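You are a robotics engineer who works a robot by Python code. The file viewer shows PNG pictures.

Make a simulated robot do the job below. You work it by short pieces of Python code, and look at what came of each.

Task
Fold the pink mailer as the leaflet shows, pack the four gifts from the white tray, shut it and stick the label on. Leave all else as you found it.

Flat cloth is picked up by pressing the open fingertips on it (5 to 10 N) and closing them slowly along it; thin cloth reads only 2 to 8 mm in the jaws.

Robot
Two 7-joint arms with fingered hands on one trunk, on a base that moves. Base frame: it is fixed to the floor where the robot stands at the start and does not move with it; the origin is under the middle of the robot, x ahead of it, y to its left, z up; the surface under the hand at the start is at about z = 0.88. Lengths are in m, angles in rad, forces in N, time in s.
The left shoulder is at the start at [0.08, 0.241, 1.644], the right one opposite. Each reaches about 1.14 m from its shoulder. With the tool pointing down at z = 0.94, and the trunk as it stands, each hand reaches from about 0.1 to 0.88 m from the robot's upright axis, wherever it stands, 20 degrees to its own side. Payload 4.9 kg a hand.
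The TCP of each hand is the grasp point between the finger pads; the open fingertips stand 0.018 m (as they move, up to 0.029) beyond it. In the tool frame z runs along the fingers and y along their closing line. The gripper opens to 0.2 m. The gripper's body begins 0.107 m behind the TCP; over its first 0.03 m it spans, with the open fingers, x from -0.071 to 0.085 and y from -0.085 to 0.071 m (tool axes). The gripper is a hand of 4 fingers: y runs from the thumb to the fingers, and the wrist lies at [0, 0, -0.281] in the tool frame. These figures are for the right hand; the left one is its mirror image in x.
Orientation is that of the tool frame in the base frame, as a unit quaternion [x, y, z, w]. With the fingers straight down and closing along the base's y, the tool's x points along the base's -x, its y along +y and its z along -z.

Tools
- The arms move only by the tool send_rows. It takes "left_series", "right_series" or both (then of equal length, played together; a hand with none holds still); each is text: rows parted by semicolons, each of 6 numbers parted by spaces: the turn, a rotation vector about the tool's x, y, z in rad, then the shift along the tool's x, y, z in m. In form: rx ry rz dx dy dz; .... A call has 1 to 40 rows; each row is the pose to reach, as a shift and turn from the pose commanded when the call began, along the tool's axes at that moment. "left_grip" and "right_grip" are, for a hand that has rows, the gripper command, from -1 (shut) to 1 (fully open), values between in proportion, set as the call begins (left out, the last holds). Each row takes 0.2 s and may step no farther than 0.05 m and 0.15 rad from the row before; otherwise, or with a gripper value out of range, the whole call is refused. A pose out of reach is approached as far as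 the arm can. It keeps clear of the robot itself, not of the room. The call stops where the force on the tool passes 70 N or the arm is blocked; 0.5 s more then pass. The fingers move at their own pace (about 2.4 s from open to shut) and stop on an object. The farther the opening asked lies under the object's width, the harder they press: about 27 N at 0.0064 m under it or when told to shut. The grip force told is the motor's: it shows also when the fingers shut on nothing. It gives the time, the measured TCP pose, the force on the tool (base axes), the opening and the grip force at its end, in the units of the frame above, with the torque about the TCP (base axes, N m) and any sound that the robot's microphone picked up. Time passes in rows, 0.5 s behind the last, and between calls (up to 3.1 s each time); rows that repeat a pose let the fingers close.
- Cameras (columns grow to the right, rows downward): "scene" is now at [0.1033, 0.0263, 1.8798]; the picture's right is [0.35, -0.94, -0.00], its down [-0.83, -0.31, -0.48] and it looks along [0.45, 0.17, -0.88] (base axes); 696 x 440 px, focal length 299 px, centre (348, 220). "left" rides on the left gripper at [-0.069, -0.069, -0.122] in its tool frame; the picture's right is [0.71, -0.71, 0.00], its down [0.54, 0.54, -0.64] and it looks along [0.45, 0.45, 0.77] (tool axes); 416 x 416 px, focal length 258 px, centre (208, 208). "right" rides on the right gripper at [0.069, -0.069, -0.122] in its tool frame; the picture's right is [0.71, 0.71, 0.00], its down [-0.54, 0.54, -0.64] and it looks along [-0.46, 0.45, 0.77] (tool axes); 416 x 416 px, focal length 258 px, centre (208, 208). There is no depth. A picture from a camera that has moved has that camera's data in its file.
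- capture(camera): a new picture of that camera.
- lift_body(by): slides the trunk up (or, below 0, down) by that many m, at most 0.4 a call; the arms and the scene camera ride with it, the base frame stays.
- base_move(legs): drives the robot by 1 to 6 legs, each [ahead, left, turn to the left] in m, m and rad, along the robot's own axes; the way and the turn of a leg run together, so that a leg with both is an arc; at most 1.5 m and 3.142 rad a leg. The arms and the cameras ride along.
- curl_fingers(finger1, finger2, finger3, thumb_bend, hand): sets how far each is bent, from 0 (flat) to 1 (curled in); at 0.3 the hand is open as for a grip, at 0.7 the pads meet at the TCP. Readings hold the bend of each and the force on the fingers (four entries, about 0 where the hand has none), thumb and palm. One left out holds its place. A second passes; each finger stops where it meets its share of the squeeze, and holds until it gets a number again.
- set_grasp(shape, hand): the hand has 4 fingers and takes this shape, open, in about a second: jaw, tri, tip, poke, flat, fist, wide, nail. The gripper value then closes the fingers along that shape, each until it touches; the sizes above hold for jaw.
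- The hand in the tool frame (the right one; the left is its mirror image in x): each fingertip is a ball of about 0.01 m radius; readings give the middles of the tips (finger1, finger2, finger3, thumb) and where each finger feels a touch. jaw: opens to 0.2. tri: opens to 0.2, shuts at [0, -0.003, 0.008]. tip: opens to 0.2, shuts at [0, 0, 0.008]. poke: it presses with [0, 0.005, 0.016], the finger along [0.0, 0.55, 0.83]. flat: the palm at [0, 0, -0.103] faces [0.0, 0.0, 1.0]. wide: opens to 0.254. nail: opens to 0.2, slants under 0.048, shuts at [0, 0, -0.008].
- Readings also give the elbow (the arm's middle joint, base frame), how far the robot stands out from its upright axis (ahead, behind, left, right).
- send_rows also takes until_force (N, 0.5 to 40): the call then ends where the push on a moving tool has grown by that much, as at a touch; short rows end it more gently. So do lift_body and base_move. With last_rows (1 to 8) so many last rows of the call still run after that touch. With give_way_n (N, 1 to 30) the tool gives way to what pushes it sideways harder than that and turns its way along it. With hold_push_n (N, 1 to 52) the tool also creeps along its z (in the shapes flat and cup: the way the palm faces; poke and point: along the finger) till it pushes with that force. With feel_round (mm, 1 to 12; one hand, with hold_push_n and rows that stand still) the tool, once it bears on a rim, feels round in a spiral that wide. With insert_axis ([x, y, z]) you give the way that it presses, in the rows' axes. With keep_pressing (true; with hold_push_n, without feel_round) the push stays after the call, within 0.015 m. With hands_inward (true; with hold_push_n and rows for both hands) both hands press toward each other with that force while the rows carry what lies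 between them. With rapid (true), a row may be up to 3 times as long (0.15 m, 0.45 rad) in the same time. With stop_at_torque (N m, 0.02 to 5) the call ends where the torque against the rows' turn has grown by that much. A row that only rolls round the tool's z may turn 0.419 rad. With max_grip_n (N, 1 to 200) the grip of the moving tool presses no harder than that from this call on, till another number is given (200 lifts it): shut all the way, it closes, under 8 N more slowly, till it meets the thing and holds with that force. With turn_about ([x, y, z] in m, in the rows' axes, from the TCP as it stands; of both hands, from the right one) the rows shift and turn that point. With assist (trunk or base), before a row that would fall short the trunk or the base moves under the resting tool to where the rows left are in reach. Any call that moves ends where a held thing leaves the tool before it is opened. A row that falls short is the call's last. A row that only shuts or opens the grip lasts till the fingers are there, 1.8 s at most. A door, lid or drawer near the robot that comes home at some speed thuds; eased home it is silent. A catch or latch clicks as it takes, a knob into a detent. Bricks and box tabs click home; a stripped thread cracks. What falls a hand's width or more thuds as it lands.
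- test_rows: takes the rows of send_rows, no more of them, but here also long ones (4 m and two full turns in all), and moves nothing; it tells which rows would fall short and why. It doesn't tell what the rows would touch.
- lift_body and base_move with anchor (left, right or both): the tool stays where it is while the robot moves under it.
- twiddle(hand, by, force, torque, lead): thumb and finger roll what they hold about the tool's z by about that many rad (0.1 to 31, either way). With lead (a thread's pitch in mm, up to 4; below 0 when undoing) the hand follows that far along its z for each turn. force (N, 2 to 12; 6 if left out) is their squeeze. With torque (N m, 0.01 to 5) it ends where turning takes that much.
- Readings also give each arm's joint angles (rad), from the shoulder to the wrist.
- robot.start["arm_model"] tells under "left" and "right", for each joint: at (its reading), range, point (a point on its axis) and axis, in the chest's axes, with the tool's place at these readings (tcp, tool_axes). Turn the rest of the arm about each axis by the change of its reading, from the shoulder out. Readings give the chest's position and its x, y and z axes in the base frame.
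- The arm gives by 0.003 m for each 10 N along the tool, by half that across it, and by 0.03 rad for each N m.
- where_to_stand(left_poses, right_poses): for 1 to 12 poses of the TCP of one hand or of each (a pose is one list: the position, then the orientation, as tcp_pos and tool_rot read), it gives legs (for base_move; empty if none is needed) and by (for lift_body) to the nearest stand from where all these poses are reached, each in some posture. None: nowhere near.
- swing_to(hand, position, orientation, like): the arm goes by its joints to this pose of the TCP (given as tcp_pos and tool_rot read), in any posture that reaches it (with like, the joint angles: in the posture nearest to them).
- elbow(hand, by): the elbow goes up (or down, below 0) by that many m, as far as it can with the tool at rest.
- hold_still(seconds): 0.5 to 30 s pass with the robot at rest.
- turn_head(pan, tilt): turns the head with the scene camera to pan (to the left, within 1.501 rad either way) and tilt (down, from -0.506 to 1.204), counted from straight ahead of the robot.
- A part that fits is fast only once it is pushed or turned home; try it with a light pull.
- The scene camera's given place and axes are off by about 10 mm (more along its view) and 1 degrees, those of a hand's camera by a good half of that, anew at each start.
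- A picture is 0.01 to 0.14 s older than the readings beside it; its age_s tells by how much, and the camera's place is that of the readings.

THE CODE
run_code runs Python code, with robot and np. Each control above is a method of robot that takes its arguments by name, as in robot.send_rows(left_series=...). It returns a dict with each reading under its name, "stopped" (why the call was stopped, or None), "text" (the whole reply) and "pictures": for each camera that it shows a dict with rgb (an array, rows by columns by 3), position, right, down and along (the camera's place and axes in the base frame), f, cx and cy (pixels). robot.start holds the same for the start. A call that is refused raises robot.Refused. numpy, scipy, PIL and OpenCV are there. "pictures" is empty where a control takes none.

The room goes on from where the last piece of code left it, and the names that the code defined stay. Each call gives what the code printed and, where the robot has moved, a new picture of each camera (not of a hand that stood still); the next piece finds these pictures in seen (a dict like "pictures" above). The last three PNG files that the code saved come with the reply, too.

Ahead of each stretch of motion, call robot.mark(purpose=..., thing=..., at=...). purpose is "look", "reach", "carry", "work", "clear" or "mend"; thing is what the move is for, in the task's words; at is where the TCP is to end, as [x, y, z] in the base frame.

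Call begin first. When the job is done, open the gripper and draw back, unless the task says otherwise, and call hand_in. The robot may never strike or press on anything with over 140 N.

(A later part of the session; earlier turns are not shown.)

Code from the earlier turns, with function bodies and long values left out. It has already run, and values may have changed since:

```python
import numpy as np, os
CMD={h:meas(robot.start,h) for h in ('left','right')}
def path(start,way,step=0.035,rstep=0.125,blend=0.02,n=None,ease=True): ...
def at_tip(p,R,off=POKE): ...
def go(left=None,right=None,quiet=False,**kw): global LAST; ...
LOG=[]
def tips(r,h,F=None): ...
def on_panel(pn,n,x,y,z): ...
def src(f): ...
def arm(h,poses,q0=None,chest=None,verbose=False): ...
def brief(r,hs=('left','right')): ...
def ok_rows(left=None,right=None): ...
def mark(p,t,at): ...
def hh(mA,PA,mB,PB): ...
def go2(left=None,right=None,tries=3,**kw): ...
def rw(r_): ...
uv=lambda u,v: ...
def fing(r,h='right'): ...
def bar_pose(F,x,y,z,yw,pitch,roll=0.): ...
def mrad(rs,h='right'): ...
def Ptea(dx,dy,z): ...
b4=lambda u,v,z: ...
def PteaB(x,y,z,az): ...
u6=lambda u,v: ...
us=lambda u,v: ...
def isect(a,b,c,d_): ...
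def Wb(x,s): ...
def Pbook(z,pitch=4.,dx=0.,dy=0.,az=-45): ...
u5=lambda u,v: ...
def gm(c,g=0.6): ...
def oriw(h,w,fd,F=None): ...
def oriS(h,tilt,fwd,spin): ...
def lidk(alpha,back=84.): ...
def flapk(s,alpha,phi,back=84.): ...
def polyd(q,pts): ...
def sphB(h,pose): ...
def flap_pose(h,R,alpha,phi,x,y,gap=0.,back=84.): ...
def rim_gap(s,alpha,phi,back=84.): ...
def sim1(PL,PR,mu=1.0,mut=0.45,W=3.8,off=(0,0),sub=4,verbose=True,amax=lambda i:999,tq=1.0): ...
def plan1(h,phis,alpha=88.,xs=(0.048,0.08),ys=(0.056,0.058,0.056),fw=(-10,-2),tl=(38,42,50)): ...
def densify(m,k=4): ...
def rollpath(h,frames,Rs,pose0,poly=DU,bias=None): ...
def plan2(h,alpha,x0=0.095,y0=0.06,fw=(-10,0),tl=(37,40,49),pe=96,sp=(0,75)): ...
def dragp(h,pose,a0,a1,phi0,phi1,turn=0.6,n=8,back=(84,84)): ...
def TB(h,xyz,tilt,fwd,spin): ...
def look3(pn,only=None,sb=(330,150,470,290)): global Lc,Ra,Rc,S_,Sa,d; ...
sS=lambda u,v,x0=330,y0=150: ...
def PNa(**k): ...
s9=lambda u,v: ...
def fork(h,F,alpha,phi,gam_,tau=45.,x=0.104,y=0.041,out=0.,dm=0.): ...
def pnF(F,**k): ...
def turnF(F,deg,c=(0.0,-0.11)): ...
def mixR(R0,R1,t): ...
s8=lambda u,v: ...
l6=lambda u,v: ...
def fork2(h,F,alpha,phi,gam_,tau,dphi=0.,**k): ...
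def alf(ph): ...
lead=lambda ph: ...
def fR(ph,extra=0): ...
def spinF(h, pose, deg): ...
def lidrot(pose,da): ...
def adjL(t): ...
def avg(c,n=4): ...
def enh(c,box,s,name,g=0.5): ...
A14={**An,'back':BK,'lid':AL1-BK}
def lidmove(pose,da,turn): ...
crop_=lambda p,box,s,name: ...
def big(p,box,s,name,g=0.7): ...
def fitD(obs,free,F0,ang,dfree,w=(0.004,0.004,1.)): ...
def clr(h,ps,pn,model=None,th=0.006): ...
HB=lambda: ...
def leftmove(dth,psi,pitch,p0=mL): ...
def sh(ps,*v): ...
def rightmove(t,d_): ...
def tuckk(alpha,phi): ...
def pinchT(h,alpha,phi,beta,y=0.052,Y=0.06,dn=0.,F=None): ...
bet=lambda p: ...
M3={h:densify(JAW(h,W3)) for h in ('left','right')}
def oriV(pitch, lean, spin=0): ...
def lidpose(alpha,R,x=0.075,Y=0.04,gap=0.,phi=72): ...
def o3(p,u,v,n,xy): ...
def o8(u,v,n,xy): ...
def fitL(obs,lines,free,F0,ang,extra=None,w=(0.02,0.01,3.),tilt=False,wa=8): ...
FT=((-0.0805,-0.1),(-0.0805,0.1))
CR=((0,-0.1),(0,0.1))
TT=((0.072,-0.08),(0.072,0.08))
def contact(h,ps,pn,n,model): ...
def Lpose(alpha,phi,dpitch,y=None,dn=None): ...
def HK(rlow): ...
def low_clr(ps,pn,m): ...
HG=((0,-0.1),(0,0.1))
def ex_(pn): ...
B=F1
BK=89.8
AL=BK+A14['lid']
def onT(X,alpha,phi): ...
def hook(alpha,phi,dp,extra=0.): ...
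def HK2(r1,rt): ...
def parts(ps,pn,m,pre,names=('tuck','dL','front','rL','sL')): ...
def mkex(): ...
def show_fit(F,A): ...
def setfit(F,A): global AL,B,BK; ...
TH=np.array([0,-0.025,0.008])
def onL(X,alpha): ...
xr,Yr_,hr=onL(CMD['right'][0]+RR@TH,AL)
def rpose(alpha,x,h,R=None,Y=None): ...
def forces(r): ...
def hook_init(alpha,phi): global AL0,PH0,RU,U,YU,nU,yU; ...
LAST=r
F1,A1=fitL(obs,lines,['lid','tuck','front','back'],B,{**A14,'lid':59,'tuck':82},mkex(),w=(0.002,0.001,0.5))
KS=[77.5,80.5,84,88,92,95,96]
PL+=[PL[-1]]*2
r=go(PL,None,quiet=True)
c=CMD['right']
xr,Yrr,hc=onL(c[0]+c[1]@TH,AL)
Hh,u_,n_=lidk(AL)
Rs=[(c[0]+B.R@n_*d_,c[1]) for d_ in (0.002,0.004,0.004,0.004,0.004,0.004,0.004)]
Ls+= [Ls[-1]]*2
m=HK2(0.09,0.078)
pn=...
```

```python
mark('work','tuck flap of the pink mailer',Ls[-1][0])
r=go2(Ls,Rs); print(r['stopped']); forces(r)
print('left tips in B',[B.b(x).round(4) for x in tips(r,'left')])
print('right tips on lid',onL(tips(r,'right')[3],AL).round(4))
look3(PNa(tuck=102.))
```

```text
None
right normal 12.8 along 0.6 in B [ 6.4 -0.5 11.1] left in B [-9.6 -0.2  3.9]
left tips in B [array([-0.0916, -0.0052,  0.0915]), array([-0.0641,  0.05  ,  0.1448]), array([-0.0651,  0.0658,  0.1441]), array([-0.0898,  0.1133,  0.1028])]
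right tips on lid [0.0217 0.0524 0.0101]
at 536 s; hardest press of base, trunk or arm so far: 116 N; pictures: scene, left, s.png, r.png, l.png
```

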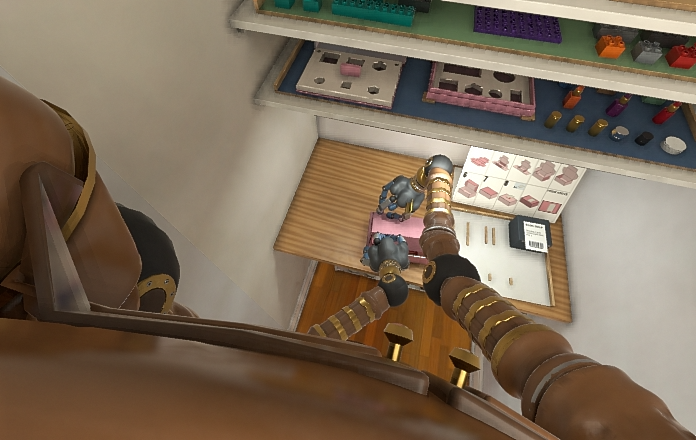

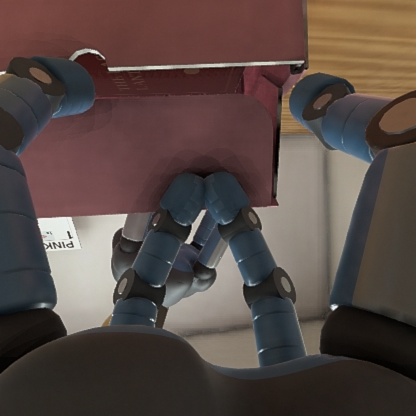

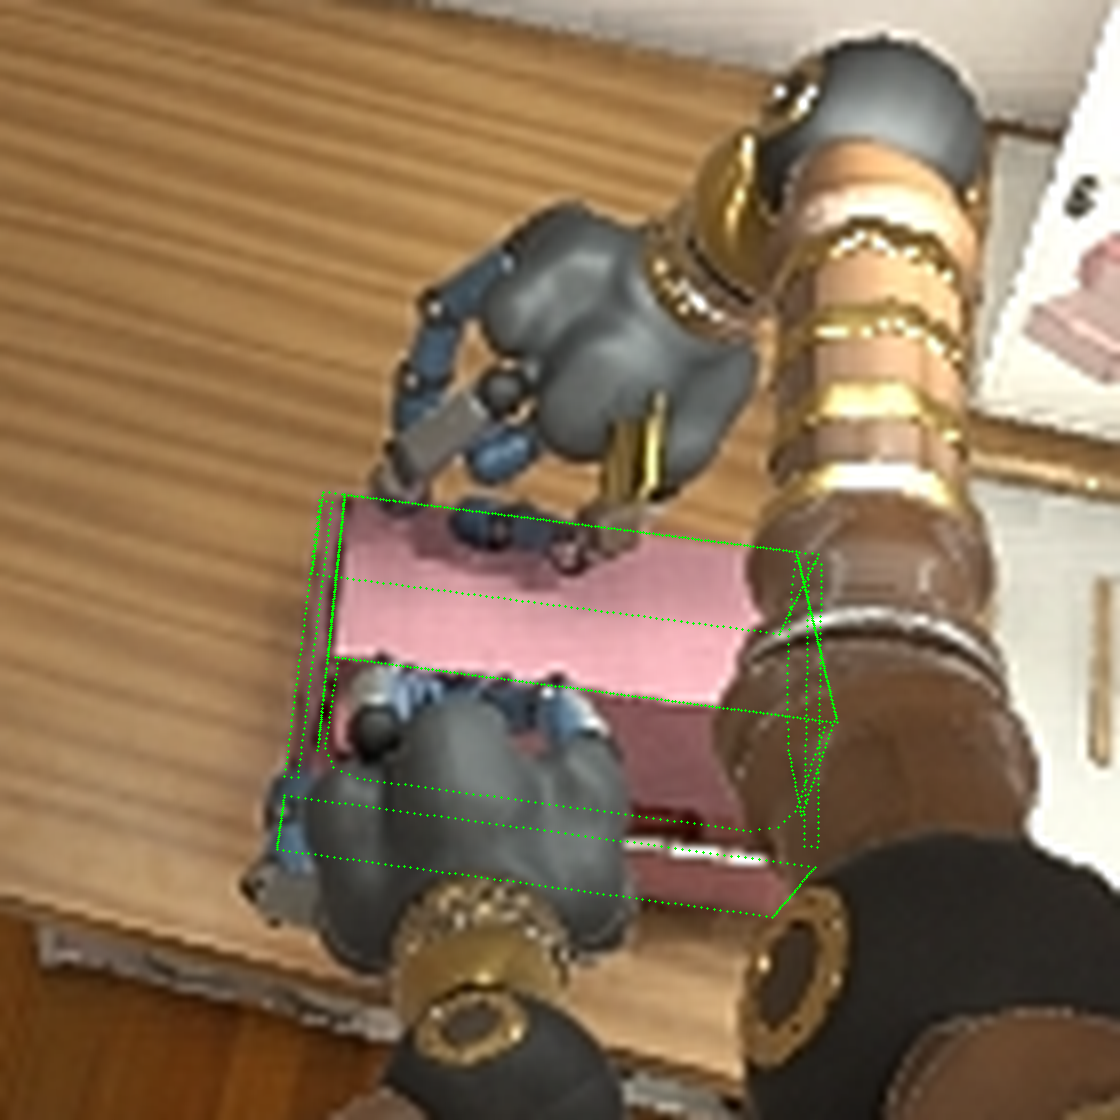

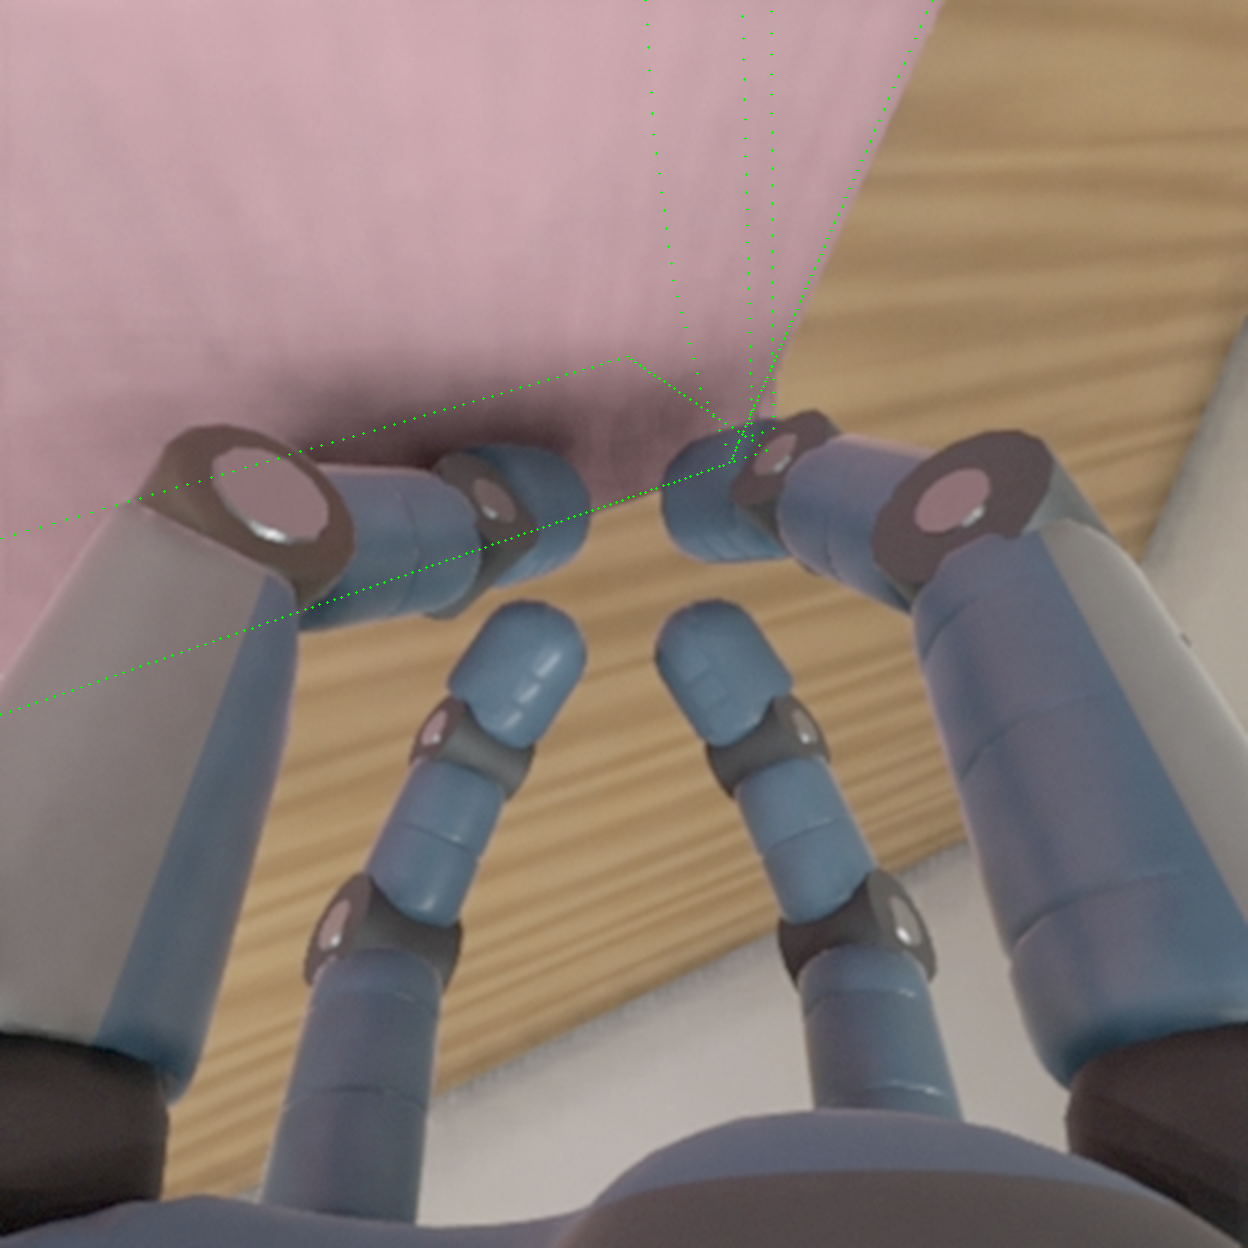

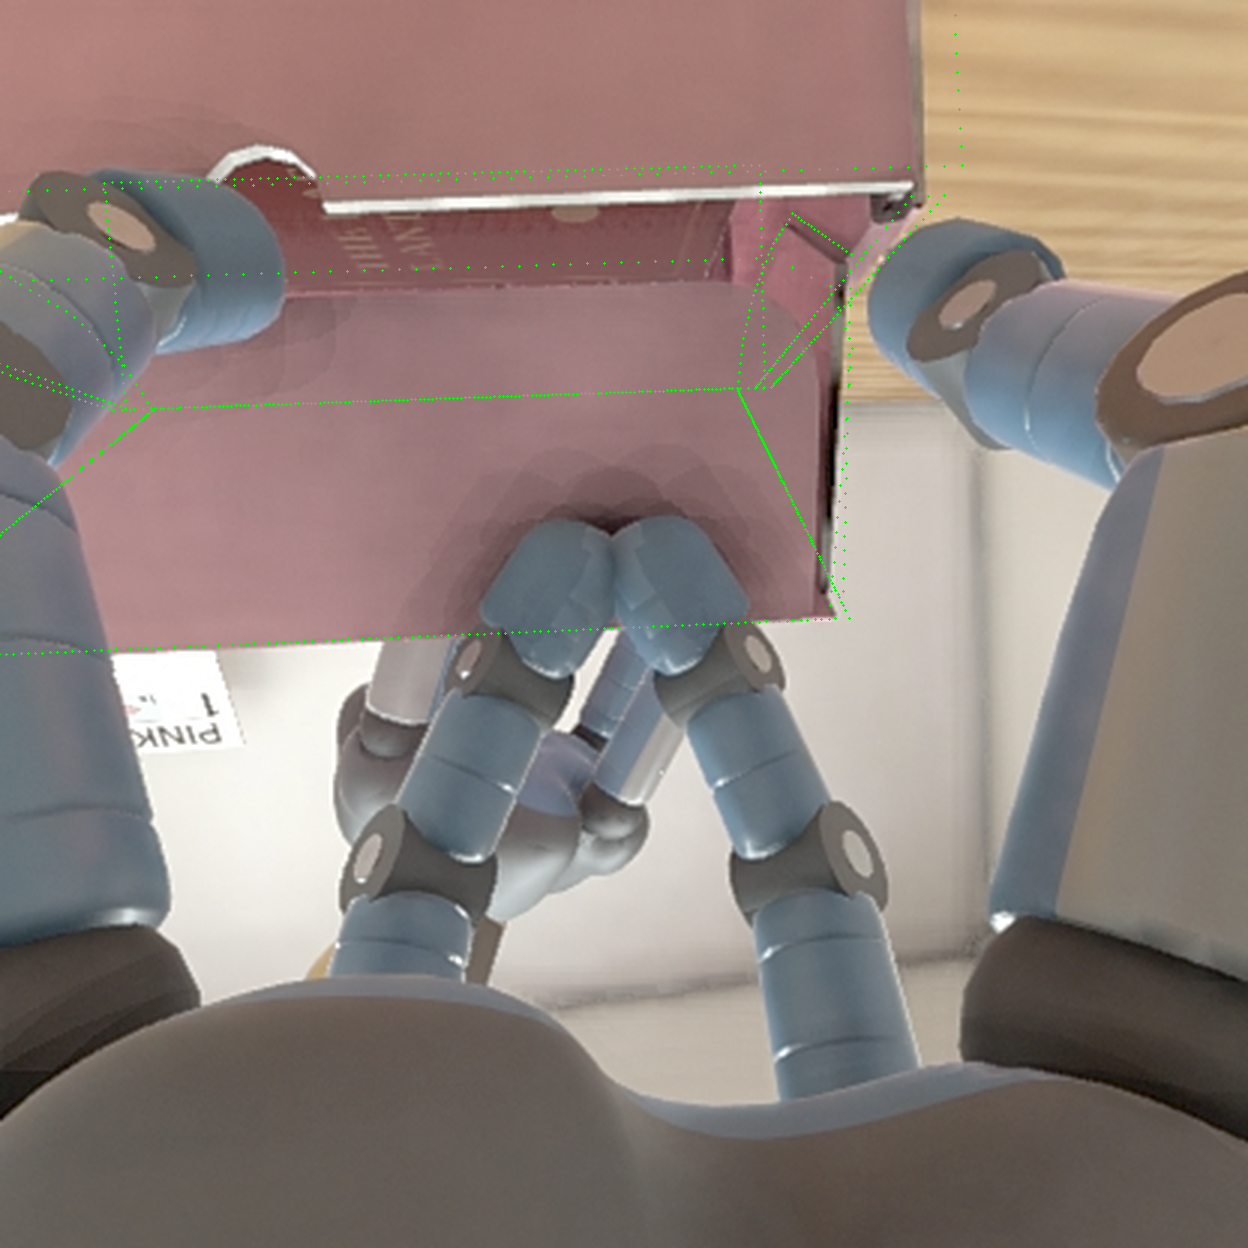

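```python
A14['tuck']=104.5
hook_init(AL,104.5)
c=CMD['right']; xr,Yrr,hc=onL(c[0]+c[1]@TH,AL); print(xr,Yrr,hc)
als=AL+np.array([1,2.5,4.2,6,7.8,9.5,11,11.8]); phs=[104.5,104.5,104.5,104,103,102,101,100.5]
Ls=[hook(a,p,0)[0] for a,p in zip(als,phs)]; Rs=[rpose(a,xr+0.002*(a-AL)/11.8,hc+0.001*(a-AL)/11.8,c[1],Yrr) for a in als]
m=HK2(0.09,0.078)
for a,p,ps,pr in zip(als,phs,Ls,Rs):
    pn=PNa(tuck=p,lid=a-BK); print(round(a,1),p,(B.b(ps[0])).round(4),parts(ps,pn,m,'f1'),parts(ps,pn,m,'th'),B.b(on_panel(pn,'tuck',0.072,0,0)).round(4),clr('right',pr,pn,M3['right']))
print(arm('left',Ls)); print(arm('right',Rs))
```

```text
measured 0.019 -0.0113 cmd 0.0185 0.0569 -0.0072 pitch 35.9
0.0247117678890586 0.05071868802811205 0.001077505375453956
148.7 104.5 [-0.059   0.0559  0.1473] (-0.0012, 'front') (0.0088, 'front') [-0.0702  0.      0.0879] {('lid', 'thm'): -0.008, ('lid', 'f1d'): 0.0048, ('lid', 'thd'): -0.0106}
150.2 104.5 [-0.0605  0.0559  0.1439] (-0.0024, 'front') (0.0061, 'front') [-0.0704 -0.      0.084 ] {('back', 'f3d'): 0.0059, ('lid', 'thm'): -0.0074, ('lid', 'f3d'): 0.0059, ('lid', 'f1d'): 0.005, ('lid', 'thd'): -0.0105}
151.9 104.5 [-0.0621  0.0559  0.1399] (-0.0021, 'front') (0.0035, 'front') [-0.0704  0.      0.0796] {('back', 'f3d'): 0.0052, ('lid', 'thm'): -0.0067, ('lid', 'f3d'): 0.0052, ('lid', 'f1d'): 0.0053, ('lid', 'thd'): -0.0104}
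153.7 104 [-0.0639  0.0559  0.1357] (-0.0003, 'front') (0.0017, 'front') [-0.071   0.      0.0751] {('back', 'f3d'): 0.0044, ('lid', 'thm'): -0.0059, ('lid', 'f3d'): 0.0044, ('lid', 'f1d'): 0.0055, ('lid', 'thd'): -0.0102}
155.5 103 [-0.0656  0.0559  0.1315] (0.0018, 'front') (0.0013, 'front') [-0.072  -0.      0.0707] {('back', 'f3d'): 0.0037, ('lid', 'thm'): -0.0052, ('lid', 'f3d'): 0.0037, ('lid', 'f1d'): 0.0058, ('lid', 'thd'): -0.0101}
157.2 102 [-0.0672  0.0559  0.1274] (0.0036, 'front') (0.0023, 'front') [-0.0729 -0.      0.0665] {('back', 'f3d'): 0.003, ('lid', 'thm'): -0.0045, ('lid', 'f3d'): 0.003, ('lid', 'f1d'): 0.006, ('lid', 'thd'): -0.0099}
158.7 101 [-0.0685  0.0559  0.1238] (0.0052, 'front') (0.0038, 'front') [-0.0738  0.      0.0627] {('back', 'f3d'): 0.0023, ('lid', 'thm'): -0.0039, ('lid', 'f3d'): 0.0023, ('lid', 'thd'): -0.0098}
159.5 100.5 [-0.0691  0.0559  0.1219] (0.006, 'front') (0.0046, 'front') [-0.0741  0.      0.0607] {('back', 'f3d'): 0.002, ('lid', 'thm'): -0.0036, ('lid', 'f3d'): 0.002, ('lid', 'thd'): -0.0097}
{'margin': (0.9, 2, 7), 'err': np.float64(0.0), 'wall': np.float64(0.108), 'furn': np.float64(0.273), 'q': array([-0.01, -0.26, -0.59,  1.6 , -1.06, -0.93,  0.47])}
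{'margin': (0.6, 6, 1), 'err': np.float64(0.0), 'wall': np.float64(0.418), 'furn': np.float64(0.07), 'q': array([-0.58,  0.6 ,  0.58,  0.8 ,  0.13, -1.4 , -0.82])}
at 536 s; hardest press of base, trunk or arm so far: 116 N; pictures: none, as the robot has not moved
```

```python
dps=[0.7,1.5,2,2,2,2,2,2]
Ls=[hook(a,p,dp)[0] for a,p,dp in zip(als,phs,dps)]
for a,p,ps in list(zip(als,phs,Ls))[:4]:
    pn=PNa(tuck=p,lid=a-BK); print(round(a,1),parts(ps,pn,m,'f1'),parts(ps,pn,m,'th'))
assert parts(Ls[1],PNa(tuck=104.5,lid=als[1]-BK),m,'f1')[0]>-0.0015
Ls+=[Ls[-1]]*2; Rs+=[Rs[-1]]*2
mark('work','lid of the pink mailer',Ls[-1][0])
r=go2(Ls,Rs); print(r['stopped']); AL=als[-1]; A14.update(lid=AL-BK,tuck=100.5); forces(r)
print('left tips in B',[B.b(x).round(4) for x in tips(r,'left')])
print('right tips on lid',onL(tips(r,'right')[3],AL).round(4))
look3(PNa())
```

```text
148.7 (-0.0004, 'front') (0.0094, 'front')
150.2 (-0.0008, 'front') (0.0074, 'front')
151.9 (-0.0002, 'front') (0.0053, 'front')
153.7 (0.0014, 'front') (0.0036, 'front')
None
right normal 12.9 along -4.5 in B [ 8.8  0.3 10.5] left in B [-10.4  -1.    3.7]
left tips in B [array([-0.1043, -0.0045,  0.0658]), array([-0.0772,  0.0522,  0.1171]), array([-0.0772,  0.0669,  0.1169]), array([-0.1033,  0.114 ,  0.0764])]
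right tips on lid [0.0244 0.0521 0.0091]
at 538 s; hardest press of base, trunk or arm so far: 116 N; pictures: scene, left, s.png, r.png, l.png
```

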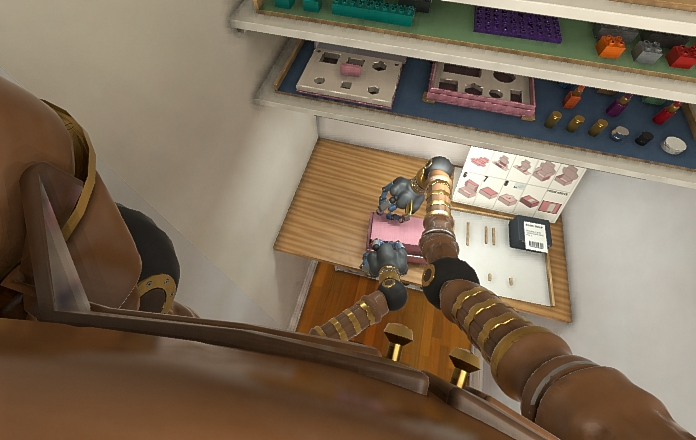

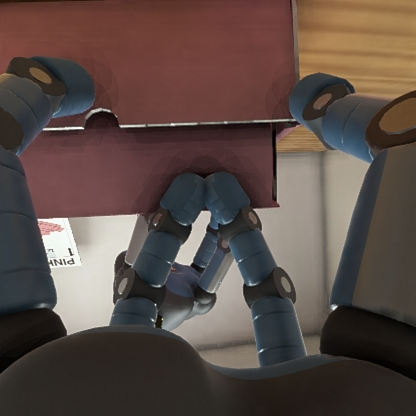

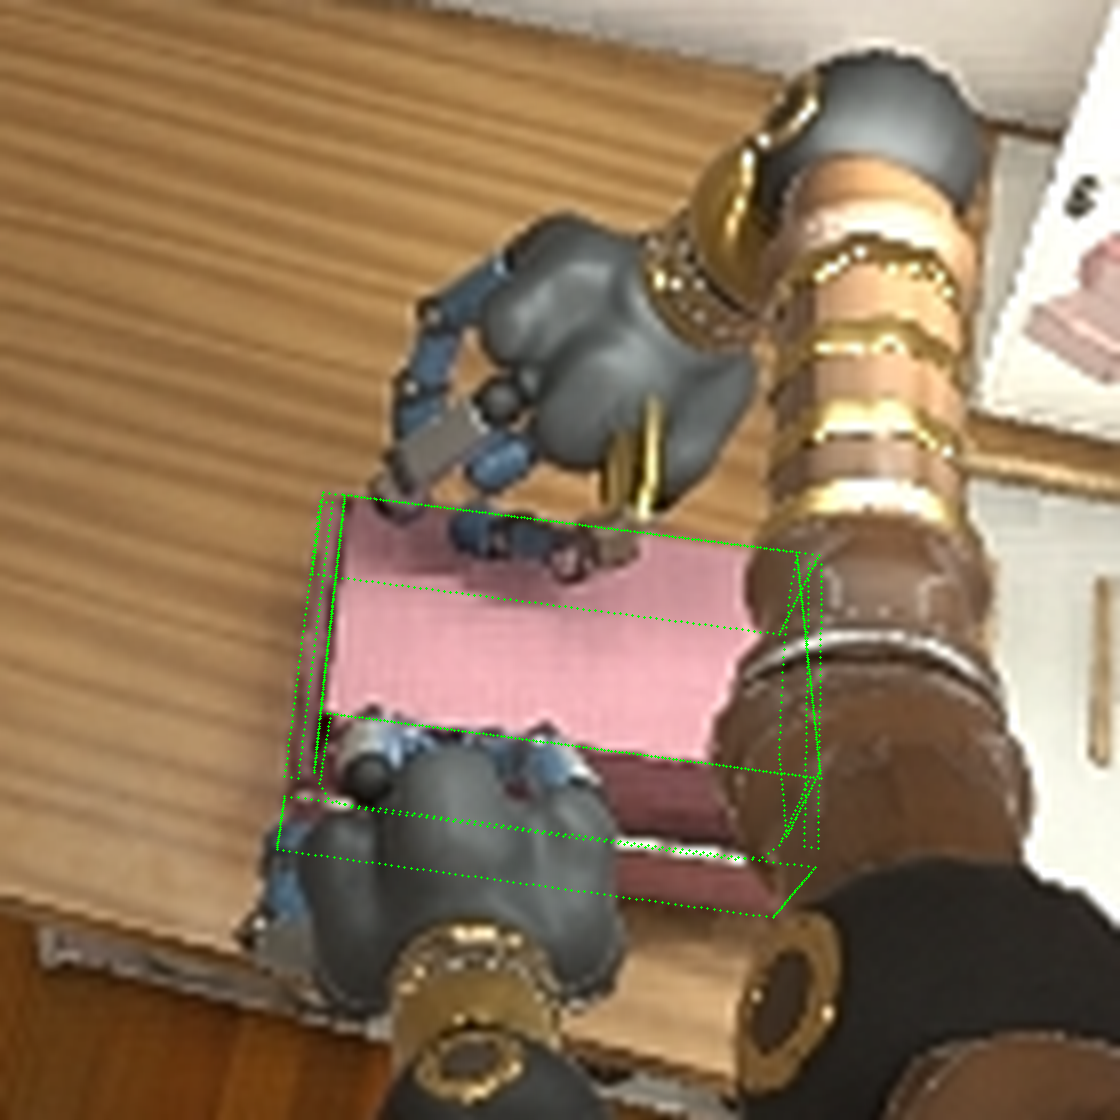

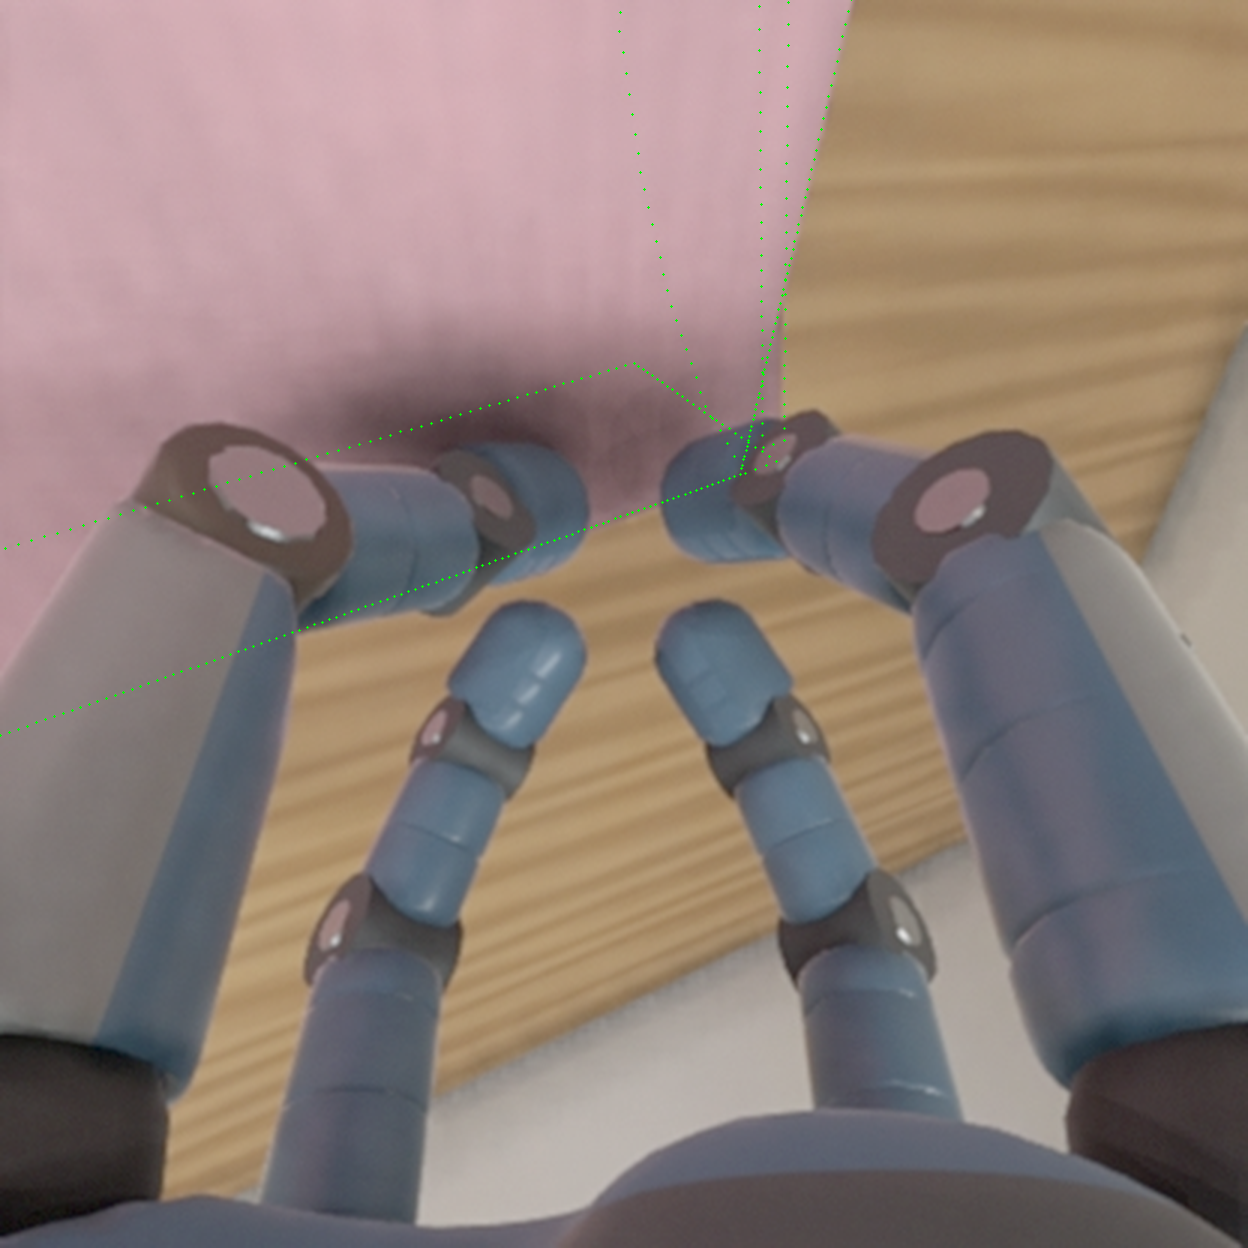

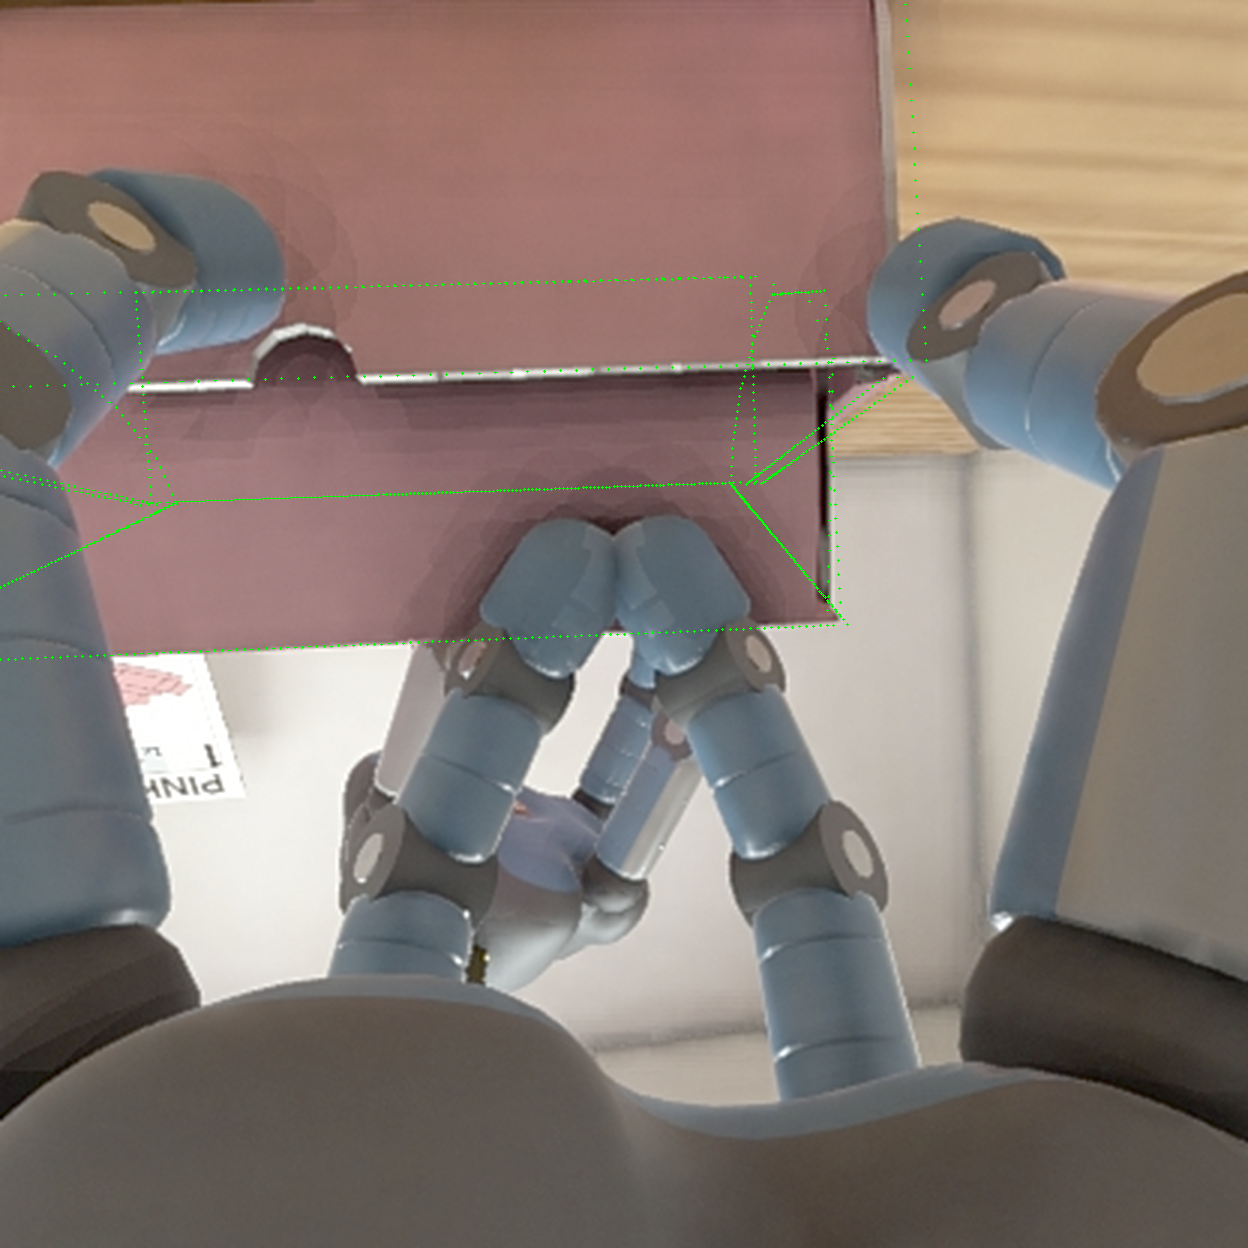

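```python
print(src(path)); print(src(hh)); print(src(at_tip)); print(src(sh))
hook_init(AL,100.5)
c=CMD['right']; Hh,u_,n_=lidk(AL)
cl=CMD['left']
Ls=[(cl[0]+B.R@np.array(d_),cl[1]) for d_ in ((-0.002,0,0),(-0.0045,0,0.0003),(-0.008,0,0.001),(-0.013,0,0.003),(-0.018,0,0.008),(-0.021,0,0.016))]
Rs=[(c[0]-B.R@u_*k,c[1]) for k in (0.001,0.0022,0.0035,0.004,0.004,0.004)]
print(arm('left',Ls))
```

```text
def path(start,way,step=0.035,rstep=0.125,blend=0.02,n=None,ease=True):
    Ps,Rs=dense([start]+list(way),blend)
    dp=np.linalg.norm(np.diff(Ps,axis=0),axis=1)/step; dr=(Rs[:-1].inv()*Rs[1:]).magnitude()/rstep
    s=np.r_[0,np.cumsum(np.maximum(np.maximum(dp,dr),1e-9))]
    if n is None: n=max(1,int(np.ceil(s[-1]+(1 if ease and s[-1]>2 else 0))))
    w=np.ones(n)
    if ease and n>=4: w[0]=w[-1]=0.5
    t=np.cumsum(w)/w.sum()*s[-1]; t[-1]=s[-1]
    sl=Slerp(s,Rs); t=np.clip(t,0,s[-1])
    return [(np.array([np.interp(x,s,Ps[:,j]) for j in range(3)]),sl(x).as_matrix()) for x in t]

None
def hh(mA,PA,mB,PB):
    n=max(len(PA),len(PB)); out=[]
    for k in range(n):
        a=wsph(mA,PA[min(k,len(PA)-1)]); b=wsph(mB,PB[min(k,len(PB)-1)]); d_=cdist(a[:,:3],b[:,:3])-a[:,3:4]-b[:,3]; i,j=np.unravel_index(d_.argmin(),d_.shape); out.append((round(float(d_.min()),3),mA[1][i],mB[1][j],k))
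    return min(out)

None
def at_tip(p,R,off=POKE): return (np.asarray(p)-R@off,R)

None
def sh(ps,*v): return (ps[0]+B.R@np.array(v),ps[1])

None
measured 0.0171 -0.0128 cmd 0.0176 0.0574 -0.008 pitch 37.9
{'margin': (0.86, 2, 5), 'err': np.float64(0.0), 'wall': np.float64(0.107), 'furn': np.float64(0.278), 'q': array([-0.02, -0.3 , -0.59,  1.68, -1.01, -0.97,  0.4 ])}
at 538 s; hardest press of base, trunk or arm so far: 116 N; pictures: none, as the robot has not moved
```

```python
mark('clear','tuck flap of the pink mailer',Ls[-1][0])
r=go2(Ls,Rs); print(r['stopped']); forces(r)
print('left tips in B',[B.b(x).round(4) for x in tips(r,'left')])
print('right tips on lid',onL(tips(r,'right')[3],AL).round(4))
look3(PNa(tuck=96.))
```

```text
None
right normal 18.3 along 7.5 in B [-0.6  0.9 19.8] left in B [-0.5  0.2  0.3]
left tips in B [array([-0.1214, -0.0065,  0.0804]), array([-0.0898,  0.0491,  0.1337]), array([-0.0917,  0.0636,  0.1338]), array([-0.1211,  0.112 ,  0.0918])]
right tips on lid [0.024  0.0512 0.0115]
at 540 s; hardest press of base, trunk or arm so far: 116 N; pictures: scene, left, s.png, r.png, l.png
```

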